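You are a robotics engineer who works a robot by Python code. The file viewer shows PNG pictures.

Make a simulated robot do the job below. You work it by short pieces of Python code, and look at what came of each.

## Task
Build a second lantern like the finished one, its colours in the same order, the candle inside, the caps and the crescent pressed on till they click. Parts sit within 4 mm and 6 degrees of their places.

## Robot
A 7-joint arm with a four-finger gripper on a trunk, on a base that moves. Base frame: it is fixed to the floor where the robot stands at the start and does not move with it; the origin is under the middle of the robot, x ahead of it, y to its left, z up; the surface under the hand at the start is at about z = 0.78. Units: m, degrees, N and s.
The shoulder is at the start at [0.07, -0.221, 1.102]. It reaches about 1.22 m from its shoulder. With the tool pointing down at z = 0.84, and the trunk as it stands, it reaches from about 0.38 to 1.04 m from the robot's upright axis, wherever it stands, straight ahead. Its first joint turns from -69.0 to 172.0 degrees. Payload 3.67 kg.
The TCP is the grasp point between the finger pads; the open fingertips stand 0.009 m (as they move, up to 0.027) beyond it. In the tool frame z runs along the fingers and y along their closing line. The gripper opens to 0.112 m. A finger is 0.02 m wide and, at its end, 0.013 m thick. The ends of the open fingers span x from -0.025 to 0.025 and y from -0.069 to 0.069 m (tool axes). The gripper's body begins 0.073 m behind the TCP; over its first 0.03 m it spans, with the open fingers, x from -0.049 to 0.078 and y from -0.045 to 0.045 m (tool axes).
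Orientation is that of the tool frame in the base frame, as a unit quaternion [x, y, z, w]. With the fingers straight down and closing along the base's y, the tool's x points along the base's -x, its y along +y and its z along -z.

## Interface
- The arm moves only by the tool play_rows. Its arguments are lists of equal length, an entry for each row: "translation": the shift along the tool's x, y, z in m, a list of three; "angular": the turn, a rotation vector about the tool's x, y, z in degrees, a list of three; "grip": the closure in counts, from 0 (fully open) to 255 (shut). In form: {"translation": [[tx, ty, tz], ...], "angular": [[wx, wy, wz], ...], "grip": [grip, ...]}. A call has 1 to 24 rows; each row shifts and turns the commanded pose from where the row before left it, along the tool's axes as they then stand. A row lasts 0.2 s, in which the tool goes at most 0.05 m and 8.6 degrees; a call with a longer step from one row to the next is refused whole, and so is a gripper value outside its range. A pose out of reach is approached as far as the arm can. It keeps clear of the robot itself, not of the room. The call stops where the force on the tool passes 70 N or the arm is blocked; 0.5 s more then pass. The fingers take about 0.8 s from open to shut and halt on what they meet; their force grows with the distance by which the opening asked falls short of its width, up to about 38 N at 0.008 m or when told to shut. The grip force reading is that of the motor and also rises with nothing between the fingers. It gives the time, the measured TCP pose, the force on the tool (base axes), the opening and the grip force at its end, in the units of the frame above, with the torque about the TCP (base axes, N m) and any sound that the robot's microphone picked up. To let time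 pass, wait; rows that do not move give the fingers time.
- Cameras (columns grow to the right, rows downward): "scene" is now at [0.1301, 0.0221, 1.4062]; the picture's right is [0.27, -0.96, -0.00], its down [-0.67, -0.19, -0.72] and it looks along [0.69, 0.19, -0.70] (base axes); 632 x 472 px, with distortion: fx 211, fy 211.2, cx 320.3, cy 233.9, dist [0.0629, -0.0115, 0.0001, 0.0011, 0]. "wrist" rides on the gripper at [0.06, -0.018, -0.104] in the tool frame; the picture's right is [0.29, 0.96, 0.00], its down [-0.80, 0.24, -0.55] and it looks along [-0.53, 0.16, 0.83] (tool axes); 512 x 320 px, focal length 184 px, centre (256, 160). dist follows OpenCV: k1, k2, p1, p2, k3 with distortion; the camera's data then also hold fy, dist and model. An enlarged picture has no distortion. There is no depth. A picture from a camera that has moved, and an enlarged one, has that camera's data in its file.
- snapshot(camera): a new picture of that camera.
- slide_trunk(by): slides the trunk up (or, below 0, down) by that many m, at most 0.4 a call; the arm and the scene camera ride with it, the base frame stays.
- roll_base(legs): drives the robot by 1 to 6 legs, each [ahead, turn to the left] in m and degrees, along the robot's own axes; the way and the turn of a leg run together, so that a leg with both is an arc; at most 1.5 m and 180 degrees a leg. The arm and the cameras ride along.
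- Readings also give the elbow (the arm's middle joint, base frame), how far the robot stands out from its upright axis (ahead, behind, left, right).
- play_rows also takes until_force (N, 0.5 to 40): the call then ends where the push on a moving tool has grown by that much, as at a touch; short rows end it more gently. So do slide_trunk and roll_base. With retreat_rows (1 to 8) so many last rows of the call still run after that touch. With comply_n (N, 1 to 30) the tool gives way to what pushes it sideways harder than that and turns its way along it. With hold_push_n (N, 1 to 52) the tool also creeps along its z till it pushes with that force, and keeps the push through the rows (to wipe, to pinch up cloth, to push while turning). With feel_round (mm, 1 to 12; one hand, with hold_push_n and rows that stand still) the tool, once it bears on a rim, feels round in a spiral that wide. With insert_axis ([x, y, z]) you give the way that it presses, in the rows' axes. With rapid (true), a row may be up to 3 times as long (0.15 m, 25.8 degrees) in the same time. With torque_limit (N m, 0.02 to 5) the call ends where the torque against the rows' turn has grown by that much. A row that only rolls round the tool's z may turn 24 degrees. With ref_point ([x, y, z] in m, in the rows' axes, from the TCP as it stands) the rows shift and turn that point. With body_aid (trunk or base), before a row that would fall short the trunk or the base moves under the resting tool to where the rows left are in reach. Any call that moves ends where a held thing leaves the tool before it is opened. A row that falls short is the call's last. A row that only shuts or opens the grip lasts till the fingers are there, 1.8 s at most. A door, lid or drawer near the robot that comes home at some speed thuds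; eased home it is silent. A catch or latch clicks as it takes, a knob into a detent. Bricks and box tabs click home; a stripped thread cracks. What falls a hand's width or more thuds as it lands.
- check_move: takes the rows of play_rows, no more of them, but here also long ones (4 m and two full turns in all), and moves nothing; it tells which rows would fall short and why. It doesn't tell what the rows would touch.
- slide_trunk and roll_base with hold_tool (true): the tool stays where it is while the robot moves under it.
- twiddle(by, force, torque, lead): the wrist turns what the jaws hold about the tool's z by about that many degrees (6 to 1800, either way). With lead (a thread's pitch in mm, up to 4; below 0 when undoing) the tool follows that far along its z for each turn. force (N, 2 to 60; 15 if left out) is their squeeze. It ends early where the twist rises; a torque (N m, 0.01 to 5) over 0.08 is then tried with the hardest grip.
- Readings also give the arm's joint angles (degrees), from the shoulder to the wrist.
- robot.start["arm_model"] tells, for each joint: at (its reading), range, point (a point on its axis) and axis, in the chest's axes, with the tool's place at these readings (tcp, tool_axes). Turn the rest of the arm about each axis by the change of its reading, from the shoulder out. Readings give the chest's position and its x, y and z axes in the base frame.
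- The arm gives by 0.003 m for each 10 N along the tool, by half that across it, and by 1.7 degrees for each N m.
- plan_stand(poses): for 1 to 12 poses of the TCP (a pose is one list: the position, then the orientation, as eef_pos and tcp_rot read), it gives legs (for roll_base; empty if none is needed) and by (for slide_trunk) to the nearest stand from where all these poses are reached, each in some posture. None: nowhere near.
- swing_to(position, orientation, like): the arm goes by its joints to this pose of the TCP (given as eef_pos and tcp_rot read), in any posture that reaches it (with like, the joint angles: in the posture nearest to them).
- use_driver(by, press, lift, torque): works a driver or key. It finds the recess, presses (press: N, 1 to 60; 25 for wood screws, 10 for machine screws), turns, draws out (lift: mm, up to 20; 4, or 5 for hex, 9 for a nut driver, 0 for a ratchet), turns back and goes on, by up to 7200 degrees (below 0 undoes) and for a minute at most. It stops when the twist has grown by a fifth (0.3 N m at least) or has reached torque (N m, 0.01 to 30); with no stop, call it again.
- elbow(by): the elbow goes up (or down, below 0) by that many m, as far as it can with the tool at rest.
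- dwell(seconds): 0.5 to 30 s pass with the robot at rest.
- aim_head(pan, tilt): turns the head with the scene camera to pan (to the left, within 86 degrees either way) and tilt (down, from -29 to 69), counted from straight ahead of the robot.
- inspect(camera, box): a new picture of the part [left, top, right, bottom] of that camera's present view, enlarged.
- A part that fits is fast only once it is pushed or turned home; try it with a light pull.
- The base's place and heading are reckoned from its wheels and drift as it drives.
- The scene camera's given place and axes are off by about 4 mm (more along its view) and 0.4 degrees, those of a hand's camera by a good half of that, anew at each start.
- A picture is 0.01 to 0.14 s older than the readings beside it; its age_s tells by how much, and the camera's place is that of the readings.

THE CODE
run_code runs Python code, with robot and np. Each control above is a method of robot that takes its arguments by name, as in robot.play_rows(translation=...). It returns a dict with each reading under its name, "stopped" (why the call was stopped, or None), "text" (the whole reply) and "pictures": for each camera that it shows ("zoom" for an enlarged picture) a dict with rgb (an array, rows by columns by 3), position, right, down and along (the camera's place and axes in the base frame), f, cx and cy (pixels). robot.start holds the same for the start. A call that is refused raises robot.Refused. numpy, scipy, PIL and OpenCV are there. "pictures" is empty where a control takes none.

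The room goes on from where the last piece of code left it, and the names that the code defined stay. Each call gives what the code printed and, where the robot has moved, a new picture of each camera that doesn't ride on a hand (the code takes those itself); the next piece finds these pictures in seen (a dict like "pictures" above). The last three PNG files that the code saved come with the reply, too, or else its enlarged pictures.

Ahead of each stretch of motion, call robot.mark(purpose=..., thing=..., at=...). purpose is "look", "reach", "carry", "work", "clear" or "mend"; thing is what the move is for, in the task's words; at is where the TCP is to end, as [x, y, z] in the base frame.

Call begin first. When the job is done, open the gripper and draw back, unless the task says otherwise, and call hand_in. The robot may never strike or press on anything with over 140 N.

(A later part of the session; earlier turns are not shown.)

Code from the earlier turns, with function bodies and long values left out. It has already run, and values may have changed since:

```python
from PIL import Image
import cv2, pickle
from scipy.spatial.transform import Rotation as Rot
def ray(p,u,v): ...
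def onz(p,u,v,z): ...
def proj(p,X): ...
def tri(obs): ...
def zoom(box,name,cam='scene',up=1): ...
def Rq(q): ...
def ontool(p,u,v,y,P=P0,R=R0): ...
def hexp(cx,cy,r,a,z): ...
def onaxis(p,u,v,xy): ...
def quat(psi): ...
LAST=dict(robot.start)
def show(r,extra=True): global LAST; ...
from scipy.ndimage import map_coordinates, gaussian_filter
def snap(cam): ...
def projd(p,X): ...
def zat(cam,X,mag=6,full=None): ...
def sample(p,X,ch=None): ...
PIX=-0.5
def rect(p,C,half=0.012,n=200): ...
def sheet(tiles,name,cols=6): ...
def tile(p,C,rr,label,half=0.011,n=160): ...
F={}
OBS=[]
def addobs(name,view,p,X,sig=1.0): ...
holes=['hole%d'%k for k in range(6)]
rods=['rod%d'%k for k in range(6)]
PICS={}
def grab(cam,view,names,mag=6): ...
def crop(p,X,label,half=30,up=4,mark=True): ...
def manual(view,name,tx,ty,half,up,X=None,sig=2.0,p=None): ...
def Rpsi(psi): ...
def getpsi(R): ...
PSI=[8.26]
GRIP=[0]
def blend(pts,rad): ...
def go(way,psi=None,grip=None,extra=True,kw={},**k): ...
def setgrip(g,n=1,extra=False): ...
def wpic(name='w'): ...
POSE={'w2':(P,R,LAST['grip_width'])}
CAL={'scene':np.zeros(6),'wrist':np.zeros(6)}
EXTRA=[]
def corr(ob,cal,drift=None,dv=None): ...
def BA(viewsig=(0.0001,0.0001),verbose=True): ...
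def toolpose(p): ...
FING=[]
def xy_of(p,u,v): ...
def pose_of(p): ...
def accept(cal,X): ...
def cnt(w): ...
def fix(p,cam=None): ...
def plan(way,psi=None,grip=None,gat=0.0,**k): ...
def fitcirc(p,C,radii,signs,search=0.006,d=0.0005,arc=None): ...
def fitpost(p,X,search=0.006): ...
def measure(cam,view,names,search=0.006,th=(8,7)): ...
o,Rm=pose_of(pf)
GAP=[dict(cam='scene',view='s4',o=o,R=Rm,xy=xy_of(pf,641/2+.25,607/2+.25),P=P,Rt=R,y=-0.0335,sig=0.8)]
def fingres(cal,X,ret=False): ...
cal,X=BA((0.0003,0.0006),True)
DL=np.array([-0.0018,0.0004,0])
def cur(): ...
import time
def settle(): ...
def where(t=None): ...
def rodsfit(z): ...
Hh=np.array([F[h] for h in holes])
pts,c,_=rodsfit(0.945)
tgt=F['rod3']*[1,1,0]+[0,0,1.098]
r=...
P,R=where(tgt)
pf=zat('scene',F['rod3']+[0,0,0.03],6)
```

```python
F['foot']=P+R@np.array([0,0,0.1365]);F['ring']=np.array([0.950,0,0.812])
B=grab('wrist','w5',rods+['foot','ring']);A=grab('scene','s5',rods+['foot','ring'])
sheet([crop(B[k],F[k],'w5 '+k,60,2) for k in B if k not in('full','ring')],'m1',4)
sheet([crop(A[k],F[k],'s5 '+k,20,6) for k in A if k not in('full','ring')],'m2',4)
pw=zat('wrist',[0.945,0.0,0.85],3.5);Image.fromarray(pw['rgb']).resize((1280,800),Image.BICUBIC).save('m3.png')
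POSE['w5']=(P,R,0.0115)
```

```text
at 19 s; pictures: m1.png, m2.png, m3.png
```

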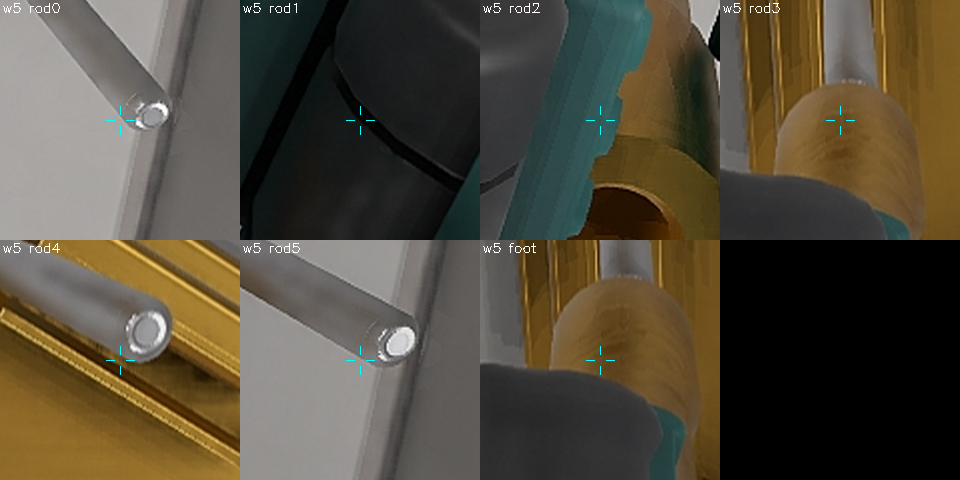

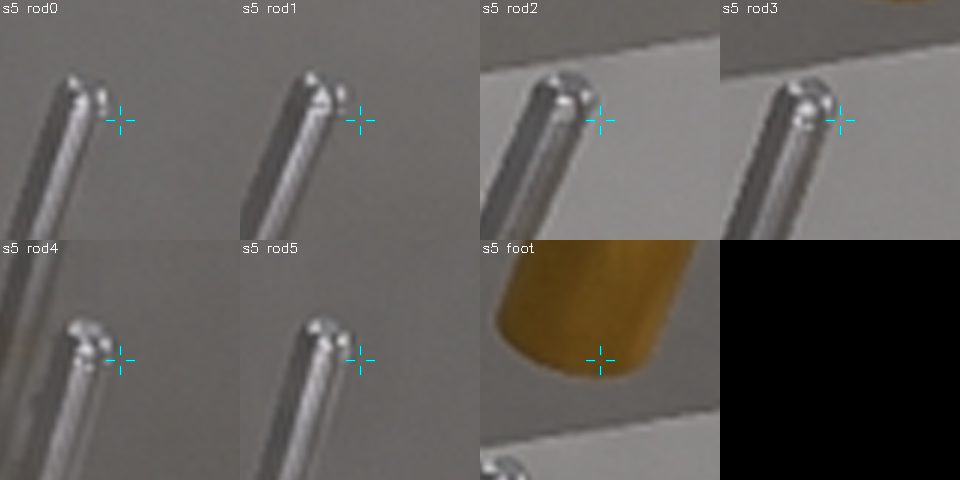

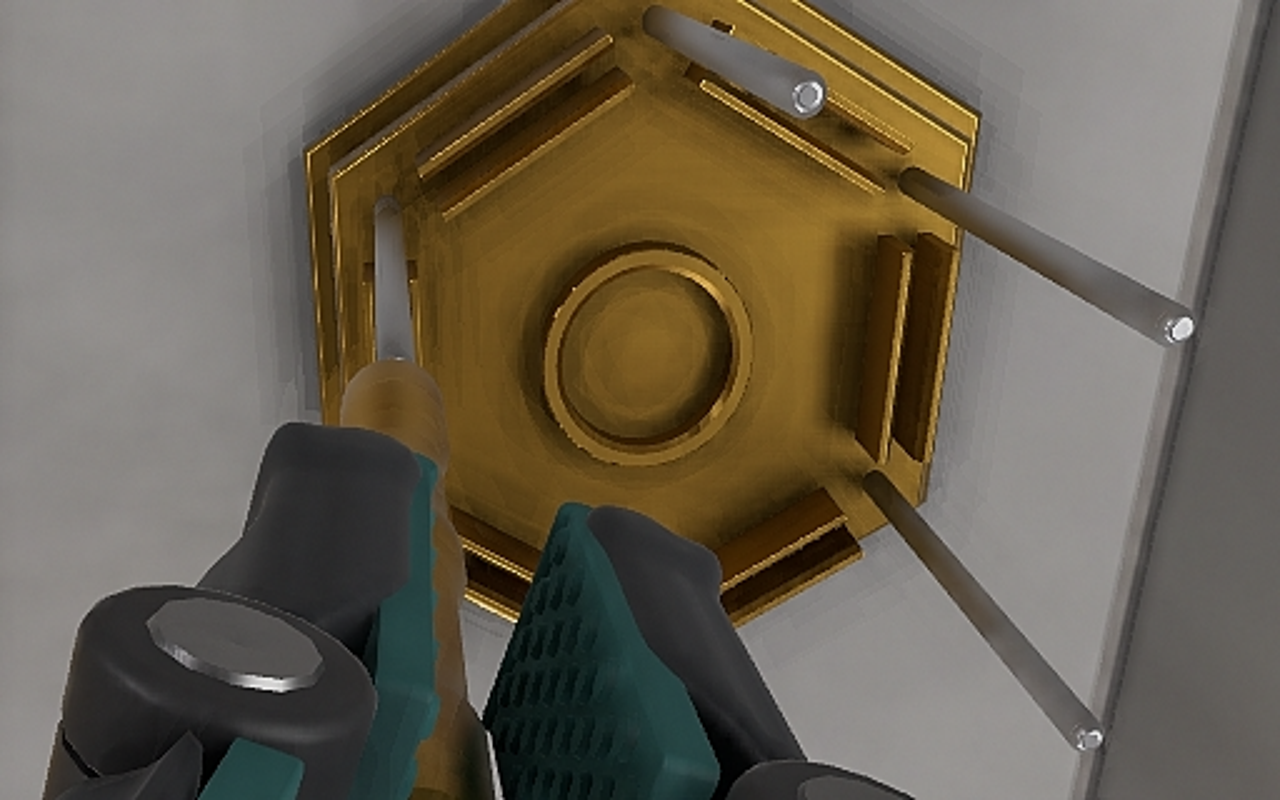

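```python
OBS[:]=[o for o in OBS if not(o['view']=='s1' and o['name'].startswith('rod'))]
for nm,t in dict(rod0=(150,115),rod4=(147,88),rod5=(157,102)).items(): manual('w5',nm,*t,60,2,sig=1.5)
for nm,t in dict(rod0=(88,84),rod1=(85,83),rod2=(90,82),rod3=(88,88),rod4=(90,88),rod5=(88,87)).items(): manual('s5',nm,*t,20,6,sig=1.5)
def hexfit(pts):
    z=pts[:,0]+1j*pts[:,1];c=z.mean();e=np.exp(-1j*np.radians(60*np.arange(6)));a=((z-c)/e).mean();return c,a,z-c-a*e
def hexres(cal,X):
    c,a,r_=hexfit(np.array([X[n] for n in rods]));c2,a2_,r2=hexfit(np.array([X[n] for n in holes]))
    return np.r_[r_.real,r_.imag,r2.real,r2.imag,abs(a)-abs(a2_)]/0.0001
EXTRA[:]=[fingres,hexres]
cal,X=BA((0.0003,0.0006),True);print(fingres(cal,X,True)[0]);accept(cal,X)
for n in rods: F[n]=X[n].copy()
c,a,_=hexfit(np.array([F[n] for n in rods]));print(c,abs(a),np.degrees(np.angle(a)))
def fitrim(p,C,rad,search=0.004,span=70):
    """near half of a horizontal rim, seen as a silhouette; colour edge"""
    p=dict(p);rgb=p['rgb'].astype(float);ch=(rgb[...,0]-rgb[...,2]);p2=dict(p);p2['rgb']=np.stack([ch]*3,-1)
    az=np.degrees(np.arctan2(*(p['position']-C)[[1,0]]))
    return fitcirc(p2,C,[rad],[0],search,arc=(az-span,az+span))
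def arcfit(p,C,rad,search=0.004,span=80,az=None):
    rgb=gaussian_filter(p['rgb'].astype(float),(0.8,0.8,0));
    if az is None: az=np.degrees(np.arctan2(*(p['position']-C)[[1,0]]))
    an=np.radians(np.linspace(az-span,az+span,50));U=np.stack([np.cos(an),np.sin(an),0*an],1)
    px=((C-p['position'])@p['along'])/p['f'];d=max(1.5*px,0.0003)
    def val(X):
        uv=proj(p,X.reshape(-1,3));return np.stack([map_coordinates(rgb[...,c],[uv[:,1]+PIX,uv[:,0]+PIX],order=1,mode='nearest') for c in range(3)],-1).reshape(X.shape[:-1]+(3,))
    def sc(Cs): return np.sqrt(np.linalg.norm(val(Cs[:,None]+U*(rad+d))-val(Cs[:,None]+U*(rad-d)),axis=-1)).mean(1)
    c0=C.copy()
    for s_,st in((search,0.0003),(0.0004,0.00005)):
        gx=np.arange(-s_,s_+1e-9,st);Cs=np.array([[c0[0]+a,c0[1]+b,C[2]] for a in gx for b in gx]);S_=sc(Cs);c0=Cs[S_.argmax()]
    return c0,S_.max()
def overlay(p,circles,X,label,half=60,up=3):
    t=crop(p,X,label,half,up,False);u0,v0=proj(p,X)[0]
    for C,rad,col in circles:
        an=np.linspace(0,2*np.pi,28,endpoint=False)
        for u,v in proj(p,C+rad*np.stack([np.cos(an),np.sin(an),0*an],1)):
            cv2.circle(t,(int(round((u-u0+half)*up-0.5)),int(round((v-v0+half)*up-0.5))),1,col,-1)
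    return t
pw=fix(PICS['w5']['foot']);ps=fix(PICS['s5']['foot'])
Cw,s1_=arcfit(pw,F['foot'],0.0075);Cs,s2_=arcfit(ps,F['foot'],0.0075,0.006)
ft,e=tri([(pw,*proj(pw,Cw)[0]),(ps,*proj(ps,Cs)[0])]);print(Cw,Cs,s1_,s2_,ft,e,'in tool',R.T@(ft-P),'rod',F['rod3'])
sheet([overlay(pw,[(Cw,0.0075,(0,255,255)),(F['rod3'],0.003,(255,0,0))],Cw,'w',60,4),overlay(ps,[(Cs,0.0075,(0,255,255)),(F['rod3'],0.003,(255,0,0))],Cs,'s',40,6)],'m')
```

```text
cost 26.3 n 76 drift [ 0.0002 -0.0004 -0.0004]
scene [-0.44    0.2493  2.7906] [-0.0154  0.2124  0.2915] sd [0.63 1.16 1.14] [0.06 0.06 0.05]
wrist [-2.9512 -0.2025  2.8507] [ 0.0396  0.1706 -0.0662] sd [0.29 0.8  1.21] [0.05 0.05 0.05]
cap0 [0.5087 0.3992 0.8086] [0.56 0.5  1.49]
cap1 [0.5442 0.3223 0.8086] [0.53 0.44 1.49]
cap2 [0.4835 0.2039 0.8086] [0.35 0.31 1.49]
cap3 [0.4231 0.2501 0.8086] [0.37 0.35 1.49]
cap4 [0.5257 0.001  0.8086] [0.32 0.31 1.49]
cap5 [0.6373 0.2666 0.8086] [0.8  0.67 1.49]
flame [0.4876 0.1473 0.8637] [0.3  0.27 1.48]
hole0 [0.748  0.1811 0.7905] [0.54 0.42 1.56]
hole1 [0.769  0.1166 0.7905] [0.56 0.41 1.56]
hole2 [0.7235 0.0662 0.7905] [0.5  0.36 1.56]
hole3 [0.6572 0.0804 0.7905] [0.41 0.33 1.56]
hole4 [0.6363 0.1449 0.7905] [0.38 0.32 1.56]
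hole5 [0.6817 0.1953 0.7905] [0.45 0.38 1.56]
lflame [0.4835 0.1581 0.8047] [0.31 0.28 1.56]
pin [0.7016 0.1309 0.8786] [1.29 0.44 1.92]
post0 [0.4861 0.3629 0.9153] [0.4  0.39 1.45]
post1 [0.5014 0.3154 0.9153] [0.37 0.35 1.45]
post2 [0.5169 0.2679 0.9153] [0.36 0.34 1.45]
post3 [0.5321 0.2202 0.9153] [0.33 0.32 1.45]
post4 [0.5475 0.1727 0.9154] [0.28 0.27 1.45]
post5 [0.5631 0.1251 0.9153] [0.28 0.26 1.45]
rod0 [1.0157 0.0089 0.947 ] [0.63 0.58 1.52]
rod1 [ 0.9889 -0.0535  0.947 ] [0.62 0.57 1.52]
rod2 [ 0.9215 -0.0615  0.9471] [0.56 0.52 1.52]
rod3 [ 0.881  -0.0071  0.9471] [0.51 0.48 1.52]
rod4 [0.9077 0.0552 0.9471] [0.51 0.48 1.52]
rod5 [0.9751 0.0632 0.9471] [0.59 0.54 1.52]
big []
dv {'w0': [-0.19, -0.53, 0.02, -0.04, 0.01, -0.01], 'w1': [-0.11, 0.48, -0.2, 0.03, 0.01, 0.01], 'w2': [0.21, 0.19, -0.19, 0.0, -0.02, 0.05], 'w3': [-0.28, 0.03, 0.19, 0.01, 0.02, -0.04], 'w4': [0.0, 0.16, 0.03, 0.01, 0.0, 0.01], 'w5': [0.02, -0.22, 0.01, -0.01, -0.0, -0.0]}
[ 0.0004  0.0244  0.0002 -0.0017  0.0004]
(0.9483180520661632+0.0008917836350445402j) 0.06783395567130751 6.75408617501036
[ 0.8819 -0.0093  0.9631] [ 0.8829 -0.0092  0.9631] 5.870260107792337 7.189678575086862 [ 0.8817 -0.0091  0.9639] [np.float64(0.02), np.float64(0.02)] in tool [ 0.0005 -0.0001  0.1357] rod [ 0.881  -0.0071  0.9471]
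at 19 s; pictures: m.png
```

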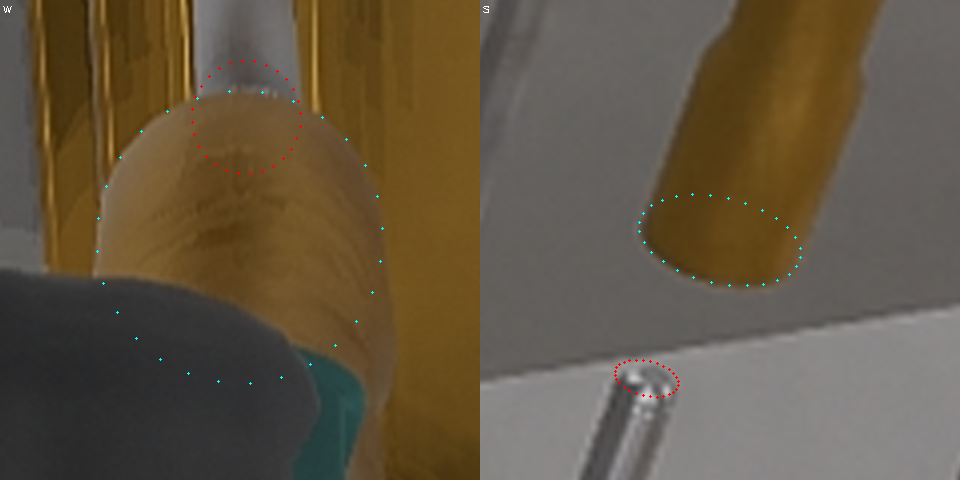

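```python
FOOT=np.array([0.0004,-0.0001,0.1357])
def foot_err(rod):
    P,R=cur();f=P+R@FOOT;return f-F[rod]
def tcp_for(rod,dz,psi=None): return F[rod]+[0,0,dz]-Rpsi(PSI[0] if psi is None else psi)@FOOT
robot.mark(purpose='carry',thing='post',at=tcp_for('rod3',-0.145).tolist())
tgt=tcp_for('rod3',0.003)
r=go([tgt],v=0.006,nmin=3);P,R=where(tgt);print('foot err',foot_err('rod3')*1000)
def lookfoot(rod,name='m',show_=True):
    P,R=cur();f=P+R@FOOT
    pw=fix(zat('wrist',f));ps=fix(zat('scene',f))
    Cw,s1_=arcfit(pw,f,0.0075,0.003);Cs,s2_=arcfit(ps,f,0.0075,0.004)
    ft,e=tri([(pw,*proj(pw,Cw)[0]),(ps,*proj(ps,Cs)[0])]);print('foot seen',ft,e,round(s1_,1),round(s2_,1),'in tool',R.T@(ft-P)*1000,'to rod',(ft-F[rod])*1000)
    if show_: sheet([overlay(pw,[(Cw,0.0075,(0,255,255)),(F[rod],0.003,(255,0,0)),(F[rod]-[0,0,0.04],0.003,(255,0,0))],Cw,'w',80,3),overlay(ps,[(Cs,0.0075,(0,255,255)),(F[rod],0.003,(255,0,0)),(F[rod]-[0,0,0.02],0.003,(255,0,0))],Cs,'s',40,6)],name)
    return ft
ft=lookfoot('rod3')
```

```text
rows 4 t 20.7 pos [0.8843, -0.0076, 1.0869] psi -73.01 zaxis [-0.0024 -0.0032 -1.    ] F [-0.6, 0.4, -0.8] T [-0.01, 0.0, 0.02] w 0.0115 gf 22.5 stop None
   q [113.7, 34.4, 78.1, 88.6, 109.3, 92.5, -46.4] elbow [0.62, -0.409, 1.2749] chest [0.0707, 0.0035, 1.1015]
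   ** joints allow a turn about the tool's z of [250.0, -120.0]
   true [ 0.8833 -0.0064  1.0859] psi -72.81 z [-0.0028 -0.0015 -1.    ] err mm [2.18 1.09 0.11] settle 0
foot err [1.8028 0.8915 3.1105]
foot seen [ 0.8829 -0.0063  0.9486] [np.float64(0.15), np.float64(0.15)] 6.0 8.9 in tool [  0.2712   0.0474 137.272 ] to rod [1.9791 0.811  1.5381]
at 21 s; pictures: scene, m.png
```

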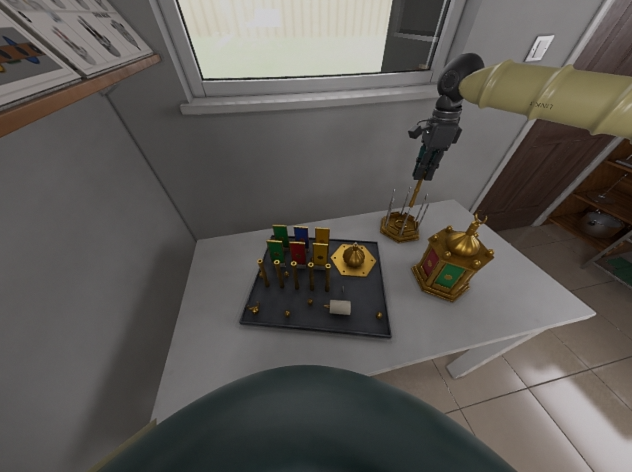

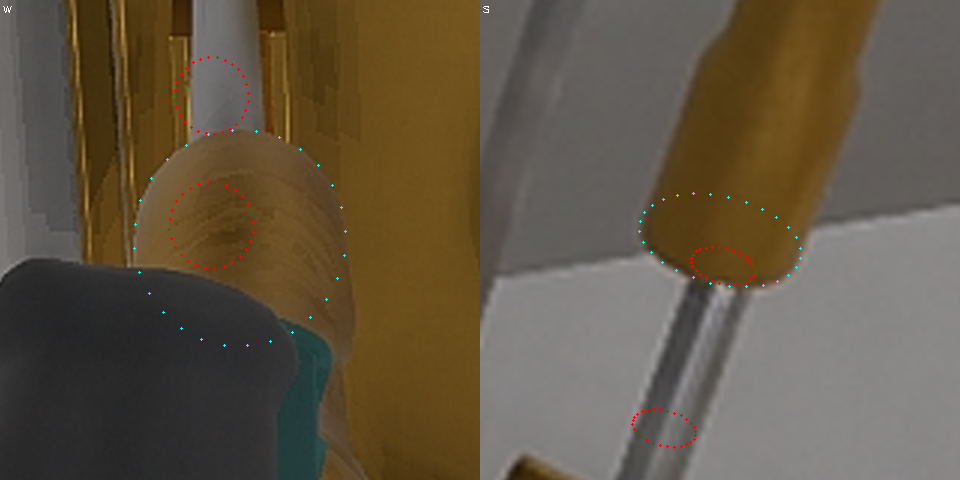

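```python
def lateral(p,X):
    a=(X-p['position'])[:2];a/=np.linalg.norm(a);return np.array([-a[1],a[0],0])
def linefit(p,X,z0,z1,rad,search=0.004,n=30):
    """sideways offset of an upright cylinder's silhouette from X, between heights z0 and z1"""
    nrm=lateral(p,X);rgb=gaussian_filter(p['rgb'].astype(float),(0.6,0.6,0))
    s=np.arange(-search-rad-0.002,search+rad+0.002,0.00005);zs=np.linspace(z0,z1,n)
    Pt=np.array([X[0],X[1],0])+s[None,:,None]*nrm+zs[:,None,None]*np.array([0,0,1.])
    uv=proj(p,Pt.reshape(-1,3));im=np.stack([map_coordinates(rgb[...,c],[uv[:,1]+PIX,uv[:,0]+PIX],order=1,mode='nearest') for c in range(3)],-1).reshape(n,len(s),3)
    prof=np.median(im,0);px=((X-p['position'])@p['along'])/p['f'];k=max(2,int(px/0.00005))
    g=np.zeros(len(s));g[k:-k]=np.linalg.norm(prof[2*k:]-prof[:-2*k],axis=1)
    cs=np.arange(-search,search,0.00005);best=(-1,0,0)
    for rr in rad*np.linspace(0.95,1.05,5):
        sc=np.sqrt(np.interp(cs-rr,s,g)*np.interp(cs+rr,s,g))
        if sc.max()>best[0]: best=(sc.max(),cs[sc.argmax()],rr)
    return best[1],nrm,best[0],im
def relfoot(rod,name='m',rad=0.0075,off=None,zw=(-0.06,-0.03),zs=(-0.03,-0.008)):
    P,R=cur();f=P+R@(FOOT if off is None else off);A=[];b=[];tiles=[]
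    for cam,zz,hf,up in(('wrist',zw,80,3),('scene',zs,40,6)):
        p=fix(zat(cam,f));C,sc=arcfit(p,f,rad,0.004)
        s,nrm,q,im=linefit(p,F[rod],F[rod][2]+zz[0],F[rod][2]+zz[1],0.003,0.003)
        Xr=F[rod]+s*nrm;A.append(nrm[:2]);b.append((C-Xr)@nrm)
        print(cam,'rod offset %.2f (q %.0f) foot-rod %.2f (q %.1f) along'%(s*1000,q,b[-1]*1000,sc),nrm[:2])
        tiles.append(overlay(p,[(C,rad,(0,255,255))]+[(Xr+[0,0,z],0.003,(255,0,0)) for z in(0,*zz)],C,cam,hf,up))
    e=np.linalg.solve(np.array(A),np.array(b));print('foot - rod mm',e*1000,' by pose',(f-F[rod])*1000);sheet(tiles,name);return np.r_[e,0]
e=relfoot('rod3')
```

```text
wrist rod offset 1.20 (q 53) foot-rod 0.81 (q 6.1) along [0.8292 0.5589]
scene rod offset -0.30 (q 79) foot-rod 1.40 (q 8.8) along [0.0769 0.997 ]
foot - rod mm [0.0263 1.4059]  by pose [1.8028 0.8915 3.1105]
at 21 s; pictures: m.png
```

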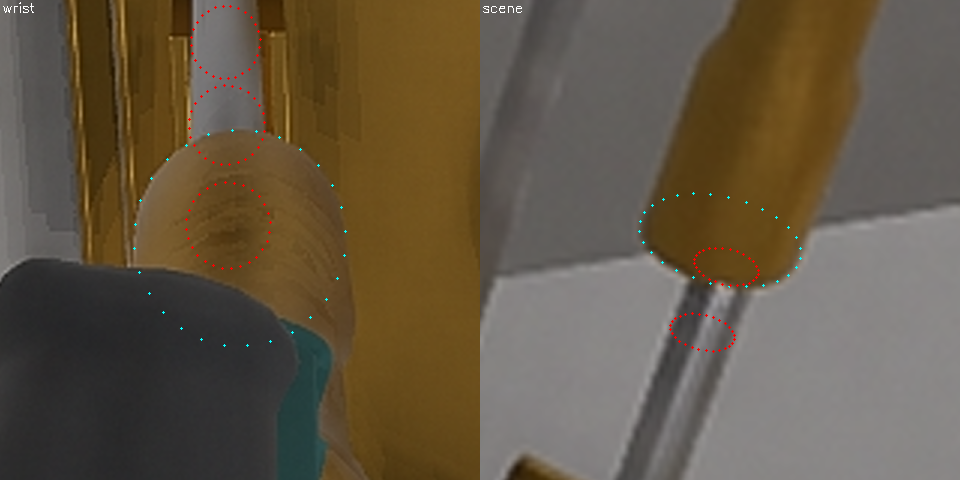

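```python
def measured():
    P,R=cur();P2=np.array(LAST['eef_pos']);R2=Rq(LAST['tcp_rot'])
    return 0.6*P+0.4*P2,R@Rot.from_rotvec(0.4*Rot.from_matrix(R.T@R2).as_rotvec()).as_matrix()
P,R=cur();CMD=[np.array([0.8815,-0.0065,1.086]),Rpsi(-72.7)]
LOG=[]
def sync(k):
    P,R=measured();d=P-CMD[0];dr=Rot.from_matrix(R@CMD[1].T).as_rotvec()
    print('   meas-cmd mm',(d*1000).round(1),'deg',np.degrees(dr).round(2));LOG.append((LAST['time_s'],d,dr))
    CMD[0]=CMD[0]+k*d;CMD[1]=Rot.from_rotvec(k*dr).as_matrix()@CMD[1]
def run(tr,an,gr,kw={},k=0.0,extra=False):
    n=len(tr);nc=int(np.ceil(n/24));step=int(np.ceil(n/nc));early=False
    for i in range(0,n,step):
        r=robot.play_rows(translation=tr[i:i+step],angular=an[i:i+step],grip=gr[i:i+step],**kw)
        GRIP[0]=gr[min(i+step,n)-1]
        for t,a in zip(tr[i:i+step],an[i:i+step]):
            CMD[0]=CMD[0]+CMD[1]@np.array(t);CMD[1]=CMD[1]@Rot.from_rotvec(np.radians(a)).as_matrix()
        if r['stopped']: break
    print('rows',n,end=' ');show(r,extra)
    sync(1.0 if(r['stopped'] or 'hold_push_n' in kw or 'comply_n' in kw) else k)
    p=getpsi(CMD[1]);PSI[0]=p+360*round((PSI[0]-p)/360)
    return r
def go(way,psi=None,grip=None,extra=True,kw={},k=0.35,**kk):
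    tr,an,gr,psi,grip=plan(way,psi,grip,start=(CMD[0],CMD[1]),**kk);PSI[0]=psi
    return run(tr,an,gr,kw,k,extra)
def steps(ds,grip=None,kw={},k=0.0,turns=None):
    """pure shifts given in base axes"""
    g=GRIP[0] if grip is None else grip;g=g if hasattr(g,'__len__') else [g]*len(ds)
    an=[[0,0,0]]*len(ds) if turns is None else [(CMD[1].T@np.array(t,float)).tolist() for t in turns]
    return run([(CMD[1].T@np.array(d,float)).tolist() for d in ds],an,[int(x) for x in g],kw,k)
def show(r,extra=True):
    global LAST
    LAST=r
    print('t',r['time_s'],'pos',r['eef_pos'],'F',r['force'],'T',r['ft_torque'],'w',r['grip_width'],'gf',r['grasp_force'],'stop',r['stopped'])
    if extra: print('   q',r['joint angles'],'elbow',r['elbow'])
    known={'stopped','text','time_s','eef_pos','tcp_rot','force','ft_torque','grip_width','grasp_force','joint angles','elbow','trunk travel left (down, up)','robot x, y, heading','stands out','chest position','chest axes','head pan, tilt','pictures',"joints allow a turn about the tool's z of"}
    for k in r:
        if k not in known: print('   **',k,r[k])
    return r
def spic(X,name='m3',mag=6):
    p=zat('scene',X,mag);Image.fromarray(p['rgb']).resize((1264,944),Image.BICUBIC).save(name+'.png');return p
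robot.mark(purpose='carry',thing='post',at=[0.881,-0.007,0.938])
r=steps([[-0.0003,-0.0009,-0.0005]]+[[0,0,-0.002]]*3+[[0,0,-0.004]]*4,kw=dict(until_force=3.5))
spic(F['rod3']+[0,0,0.0]);
```

```text
rows 8 t 24.0 pos [0.8815, -0.0082, 1.0632] F [-0.3, -0.4, -1.3] T [-0.07, -0.04, 0.01] w 0.0115 gf 22.1 stop None
   meas-cmd mm [ 0.5 -0.5  0.6] deg [-0.06 -0.09 -0.14]
at 24 s; pictures: scene, m3.png
```

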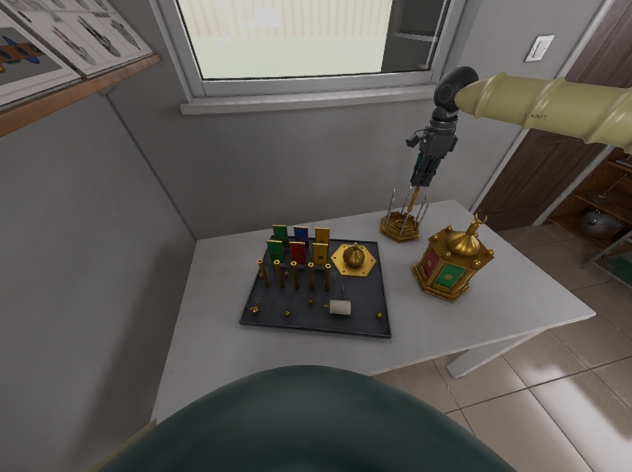

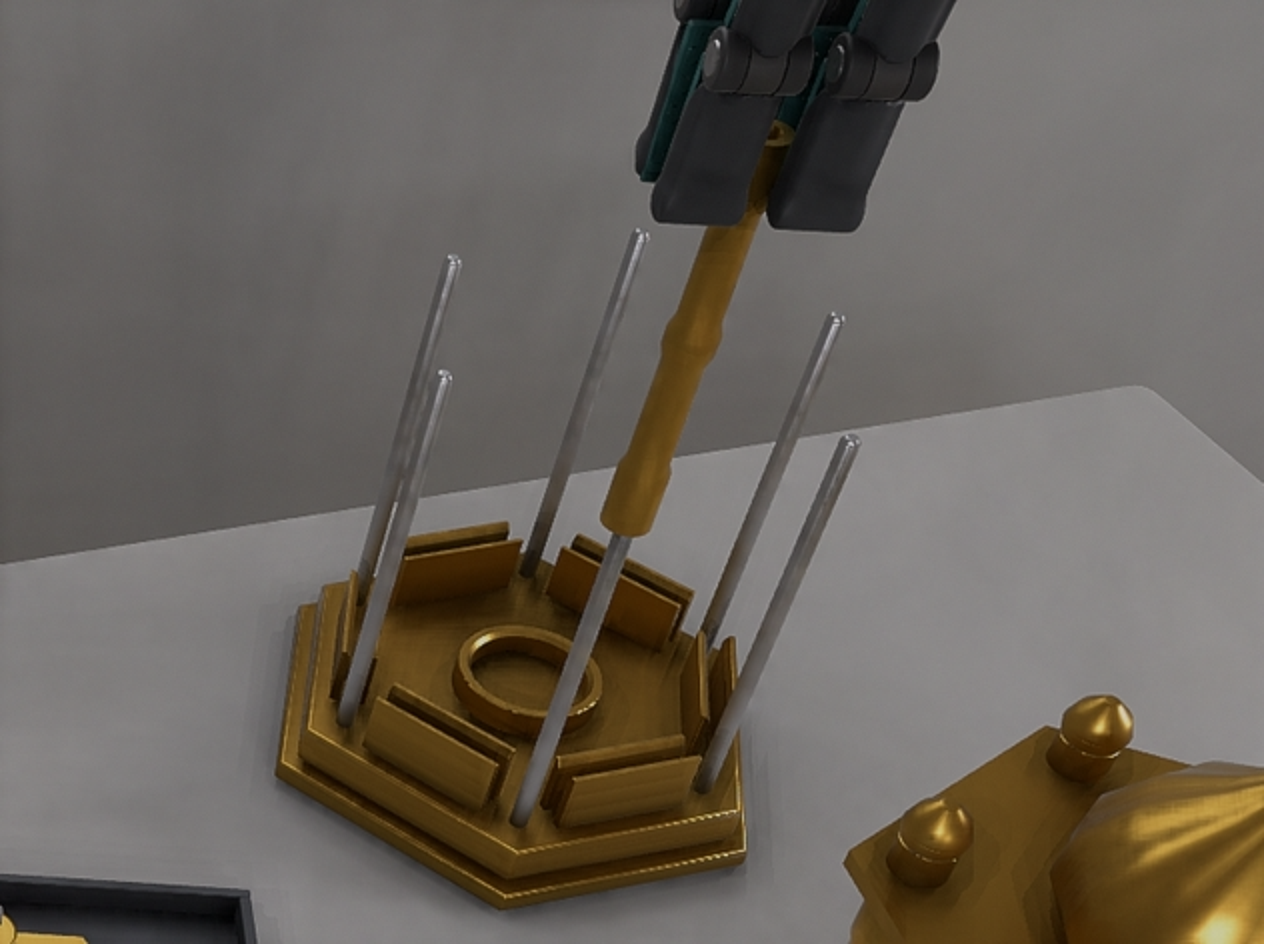

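```python
p=fix(zat('scene',F['rod3']));print(onaxis(p,521/2,819/2,F['rod3'][:2]))
r=steps([[0,0,-0.008]]*13+[[0,0,-0.003]]*3+[[0,0,-0.002]]*8,kw=dict(until_force=4))
print(r['text'][:600])
spic(F['rod3']+[0,0,-0.05]);wpic();
```

```text
[ 0.8809 -0.0078  0.804 ]
rows 24 t 28.0 pos [0.8827, -0.0075, 0.9875] F [-1.9, -1.9, -1.0] T [-0.05, 0.06, -0.01] w 0.0115 gf 22.3 stop stopped in row 11: the force on the tool changed by as much as was asked; the commanded pose now lies on the row's line, as far along as the tool got
   ** stopped in row 11 the force on the tool changed by as much as was asked; the commanded pose now lies on the row's line, as far along as the tool got
   meas-cmd mm [ 1.3  0.4 53.1] deg [-0.24  0.05 -0.14]
time_s: 28.0
eef_pos: [0.8827, -0.0075, 0.9875]
tcp_rot: [0.594, 0.805, -0.002, 0.001]
force: [-1.9, -1.9, -1.0]
ft_torque: [-0.05, 0.06, -0.01]
grip_width: 0.0115
grasp_force: 22.3
joint angles: [108.4, 35.4, 75.4, 92.1, 104.6, 86.2, -44.7]
elbow: [0.6311, -0.4142, 1.2356]
joints allow a turn about the tool's z of: [250.0, -120.0]
trunk travel left (down, up): [-0.551, 0.289]
robot x, y, heading: [0.0683, 0.0043, 8.0]
stands out: [0.861, 0.28, 0.3, 0.585]
chest position: [0.0702, 0.0045, 1.1035]
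chest axes: [[0.99, 0.1411, -0.0003], [-0.1411, 0.99, 0.0006], [0.0004, -0.0005, 1.0]]
head pan, t
at 28 s; pictures: scene, m3.png, w.png
```

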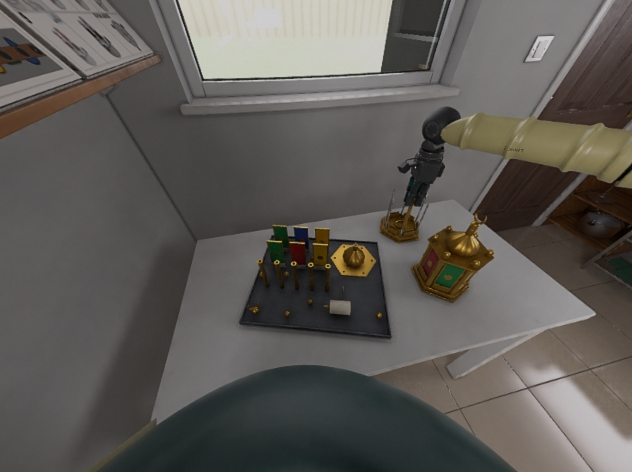

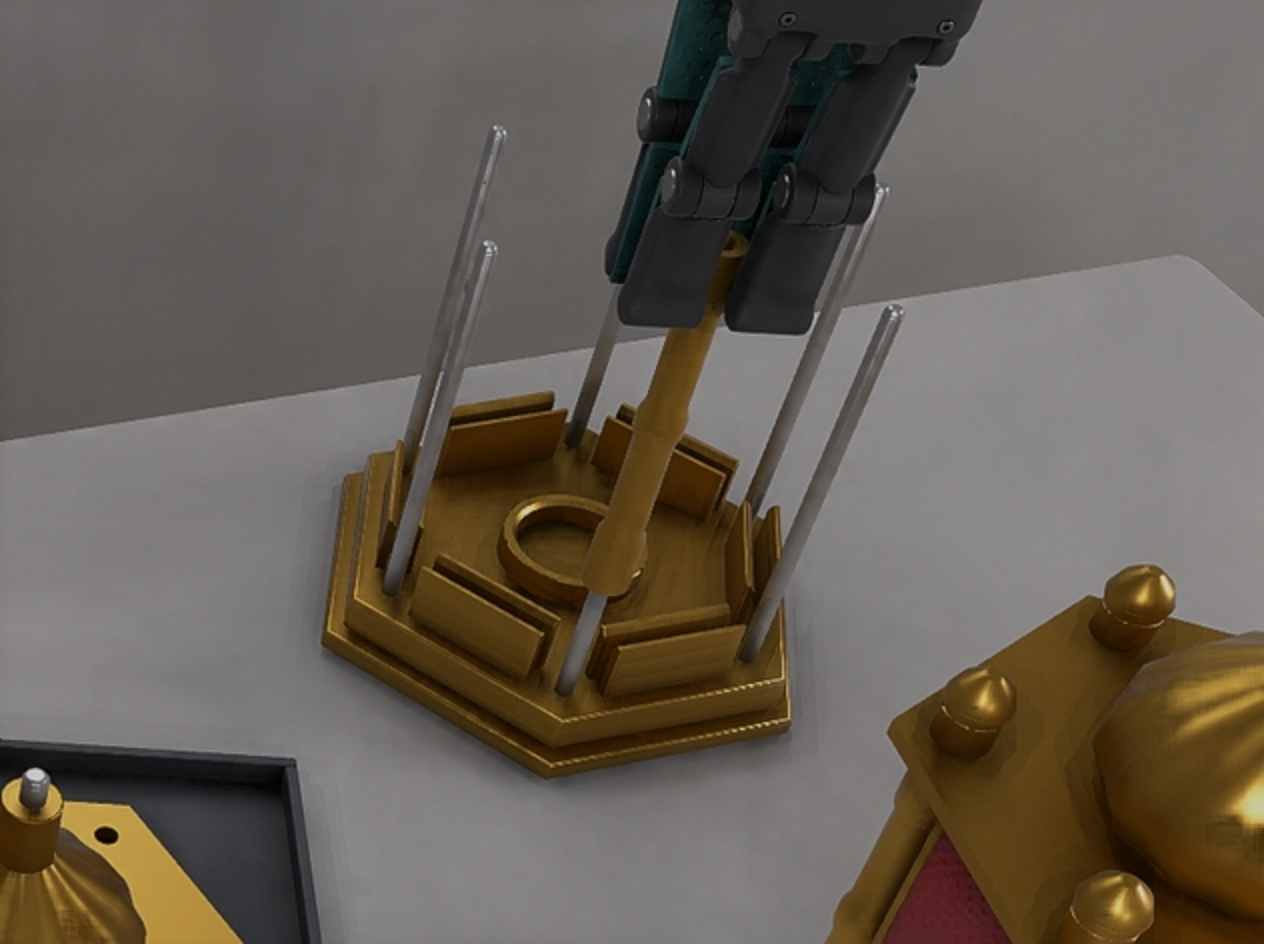

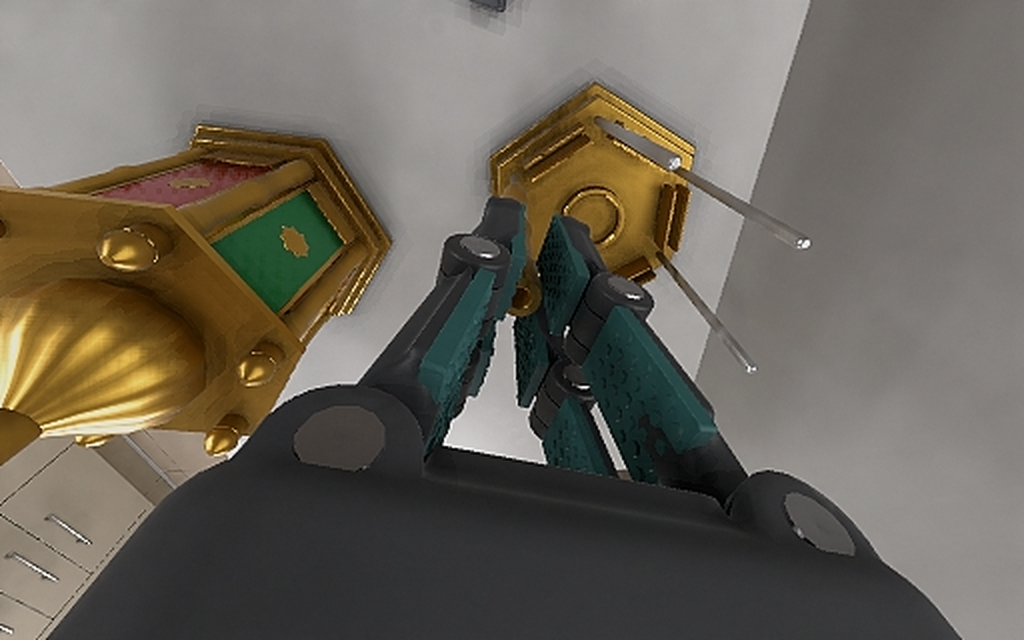

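```python
def run(tr,an,gr,kw={},k=0.0,extra=False):
    n=len(tr);nc=int(np.ceil(n/24));step=int(np.ceil(n/nc))
    for i in range(0,n,step):
        r=robot.play_rows(translation=tr[i:i+step],angular=an[i:i+step],grip=gr[i:i+step],**kw)
        poses=[(CMD[0].copy(),CMD[1].copy())]
        for t,a in zip(tr[i:i+step],an[i:i+step]):
            CMD[0]=CMD[0]+CMD[1]@np.array(t);CMD[1]=CMD[1]@Rot.from_rotvec(np.radians(a)).as_matrix();poses.append((CMD[0].copy(),CMD[1].copy()))
        GRIP[0]=gr[min(i+step,n)-1]
        if r['stopped']: break
    print('rows',n,end=' ');show(r,extra)
    if r['stopped'] and 'row\'s line' in r['stopped'] and 'hold_push_n' not in kw:
        j=int(r['stopped'].split('row ')[1].split(':')[0]);a,b=poses[j-1][0],poses[j][0];u=(b-a)/np.linalg.norm(b-a)
        CMD[0]=a+u*((measured()[0]-a)@u);CMD[1]=poses[j][1];GRIP[0]=gr[i+j-1];sync(0)
    else: sync(1.0 if(r['stopped'] or 'hold_push_n' in kw or 'comply_n' in kw) else k)
    p=getpsi(CMD[1]);PSI[0]=p+360*round((PSI[0]-p)/360)
    return r
def show(r,extra=True):
    global LAST
    LAST=r
    print('t',r['time_s'],'pos',r['eef_pos'],'F',r['force'],'T',r['ft_torque'],'w',r['grip_width'],'gf',r['grasp_force'],'stop',r['stopped'] and r['stopped'][:75])
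    if extra: print('   q',r['joint angles'],'elbow',r['elbow'])
    known={'stopped','text','time_s','eef_pos','tcp_rot','force','ft_torque','grip_width','grasp_force','joint angles','elbow','trunk travel left (down, up)','robot x, y, heading','stands out','chest position','chest axes','head pan, tilt','pictures',"joints allow a turn about the tool's z of"}
    for k in r:
        if k not in known and not k.startswith('stopped'): print('   **',k,r[k])
    return r
CMD[0][:2]=[0.8812,-0.0074];CMD[1]=Rpsi(-72.7)
def rodcheck(names=None):
    out=[]
    for n in names or rods:
        p=fix(zat('scene',F[n]));s,nrm,q,_=linefit(p,F[n],F[n][2]-0.012,F[n][2]-0.003,0.003,0.004);out.append('%s %.2f(q%.0f)'%(n,s*1000,q))
    print('rods sideways mm:',*out)
rodcheck()
r=steps([[-0.0006,-0.0005,-0.006]]+[[0,0,-0.008]]*4+[[0,0,-0.002]]*8,kw=dict(until_force=6))
spic(F['rod3']+[0,0,-0.05]);rodcheck()
```

```text
rods sideways mm: rod0 -0.60(q27) rod1 3.80(q55) rod2 -0.20(q90) rod3 3.25(q28) rod4 3.75(q48) rod5 0.15(q20)
rows 13 t 31.7 pos [0.8821, -0.0078, 0.9387] F [1.5, -2.3, 0.8] T [-0.05, -0.04, 0.0] w 0.0115 gf 22.3 stop stopped in row 13: the force on the tool changed by as much as was asked; t
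   meas-cmd mm [ 1.2 -0.4  0. ] deg [-0.12  0.02 -0.1 ]
rods sideways mm: rod0 3.05(q5) rod1 -2.45(q32) rod2 -0.10(q101) rod3 -1.90(q27) rod4 1.60(q29) rod5 0.20(q17)
at 32 s; pictures: scene, m3.png
```

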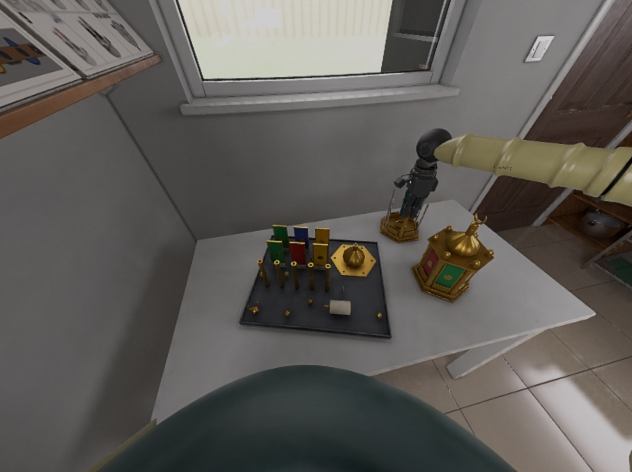

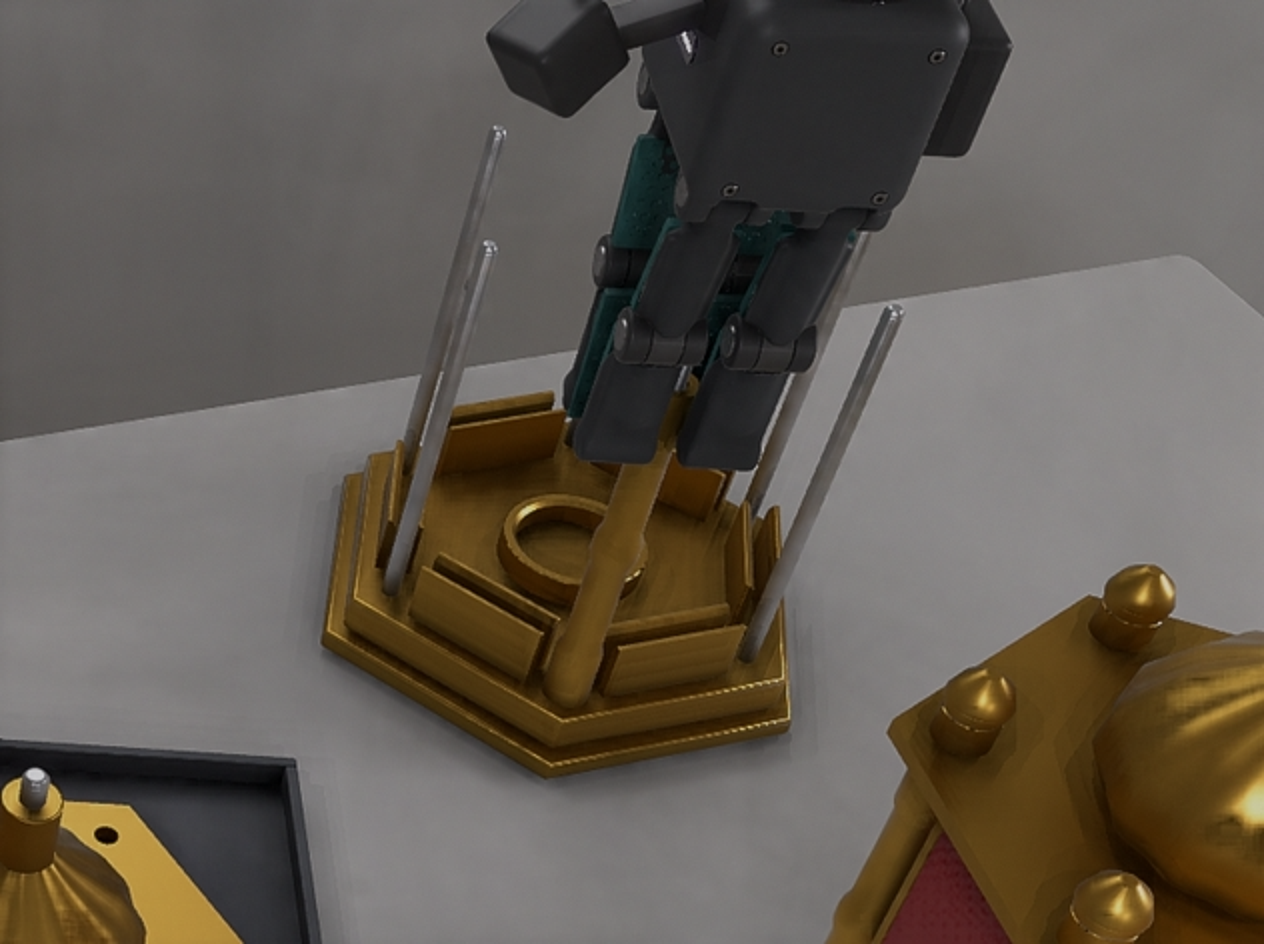

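```python
def plan(way,psi=None,grip=None,v=0.04,w=8.0,rad=0.05,turn=(0,1),gat=0.0,Rend=None,nmin=1,start=None,slow0=None,slow1=None,acc=0.016):
    """smooth rows through way points; slow0/slow1=(length, m per row) at the start/end"""
    P,R=start;p0=getpsi(R) if abs(R[2,2])>0.99 else PSI[0];p0+=360*round((PSI[0]-p0)/360)
    psi=PSI[0] if psi is None else psi;g0=GRIP[0];grip=g0 if grip is None else grip
    pts,s=blend([P]+list(way),rad);L=s[-1];N=1500;ss=np.linspace(0,1,N+1);x=(ss[1:]+ss[:-1])/2*L
    def ft(f): 
        u=np.clip((f-turn[0])/(turn[1]-turn[0]),0,1);a=0.15
        return np.where(u<a,u*u/(2*a),np.where(u>1-a,(1-a)-(1-u)**2/(2*a),u-a/2))/(1-a)
    dpsi=psi-p0
    E0=Rot.from_matrix(Rpsi(p0).T@R).as_rotvec();E1=np.zeros(3) if Rend is None else Rot.from_matrix(Rpsi(psi).T@Rend).as_rotvec()
    tot=np.hypot(abs(dpsi),np.degrees(np.linalg.norm(E1-E0)));tot=abs(dpsi)+np.degrees(np.linalg.norm(E1-E0)) if np.linalg.norm(E1-E0)>0.1 and abs(dpsi)>5 else tot
    vl=np.minimum(v,w*(L/N)/(np.abs(np.diff(ft(ss)))*tot+1e-12))
    if slow0: vl=np.where(x<slow0[0],np.minimum(vl,slow0[1]),vl)
    if slow1: vl=np.where(L-x<slow1[0],np.minimum(vl,slow1[1]),vl)
    ds=L/N;vl[0]=min(vl[0],0.002);vl[-1]=min(vl[-1],0.002)
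    for i in range(1,N): vl[i]=min(vl[i],np.sqrt(vl[i-1]**2+2*acc*ds))
    for i in range(N-2,-1,-1): vl[i]=min(vl[i],np.sqrt(vl[i+1]**2+2*acc*ds))
    tt=np.r_[0,np.cumsum(ds/vl)];n=max(nmin,int(np.ceil(tt[-1])));fs=np.interp(np.arange(1,n+1)/n*tt[-1],tt,ss)
    tr,an,gr=[],[],[];Pp,Rp=P,R
    for f in fs:
        Pn=np.array([np.interp(f*L,s,pts[:,i]) for i in range(3)])
        k=float(ft(f));Rn=Rpsi(p0+dpsi*k)@Rot.from_rotvec(E0*(1-k)+E1*k).as_matrix()
        tr.append((Rp.T@(Pn-Pp)).tolist());an.append(np.degrees(Rot.from_matrix(Rp.T@Rn).as_rotvec()).tolist())
        gr.append(int(grip if f>=gat else g0));Pp,Rp=Pn,Rn
    return tr,an,gr,psi,grip
def setgrip(g):
    return steps([[0,0,0]],grip=g)
def at(X,z): return np.array([X[0],X[1],z])
def post_in_tool(nm):
    P,R=cur();pw=fix(zat('wrist',F[nm]));C,rr,sc=fitpost(pw,F[nm],0.004)
    e=R.T@(C-P);print('post in tool mm',e*1000,rr*1000,round(sc,1));return e,tile(pw,C,rr,nm)
def to_post(nm):
    robot.mark(purpose='clear',thing='post',at=at(CMD[0],1.0).tolist())
    setgrip(cnt(0.044))
    tgt=at(F[nm],0.9205);robot.mark(purpose='reach',thing='post',at=tgt.tolist())
    r=go([at(CMD[0],1.02),at(tgt,1.02),tgt],-72.6,v=0.045,rad=0.045,slow0=(0.03,0.015),slow1=(0.04,0.011))
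    e,t=post_in_tool(nm);sheet([t],'m');return e
e=to_post('post4');wpic();spic(F['rod3']+[0,0,-0.05]);
```

```text
rows 1 t 32.9 pos [0.8824, -0.008, 0.9389] F [0.4, -1.1, 0.1] T [0.01, 0.01, 0.01] w 0.0439 gf 0.2 stop None
   ** mean force [0.16, -0.13, 0.22]
   meas-cmd mm [ 1.6 -0.3  0.7] deg [-0.15 -0.01 -0.16]
rows 18 t 37.0 pos [0.5492, 0.173, 0.9185] F [-0.2, 0.5, -0.5] T [0.02, -0.02, 0.02] w 0.0439 gf 0.1 stop None
   q [110.9, 19.5, 75.1, 123.9, 102.5, 73.1, 0.6] elbow [0.6592, -0.2757, 1.2743]
   meas-cmd mm [ 1.5  0.1 -1.7] deg [ 0.05 -0.15  0.24]
post in tool mm [-0.4843 -2.0879  3.6696] [4.1638 7.4133] 9.8
at 37 s; pictures: scene, m.png, w.png, m3.png
```

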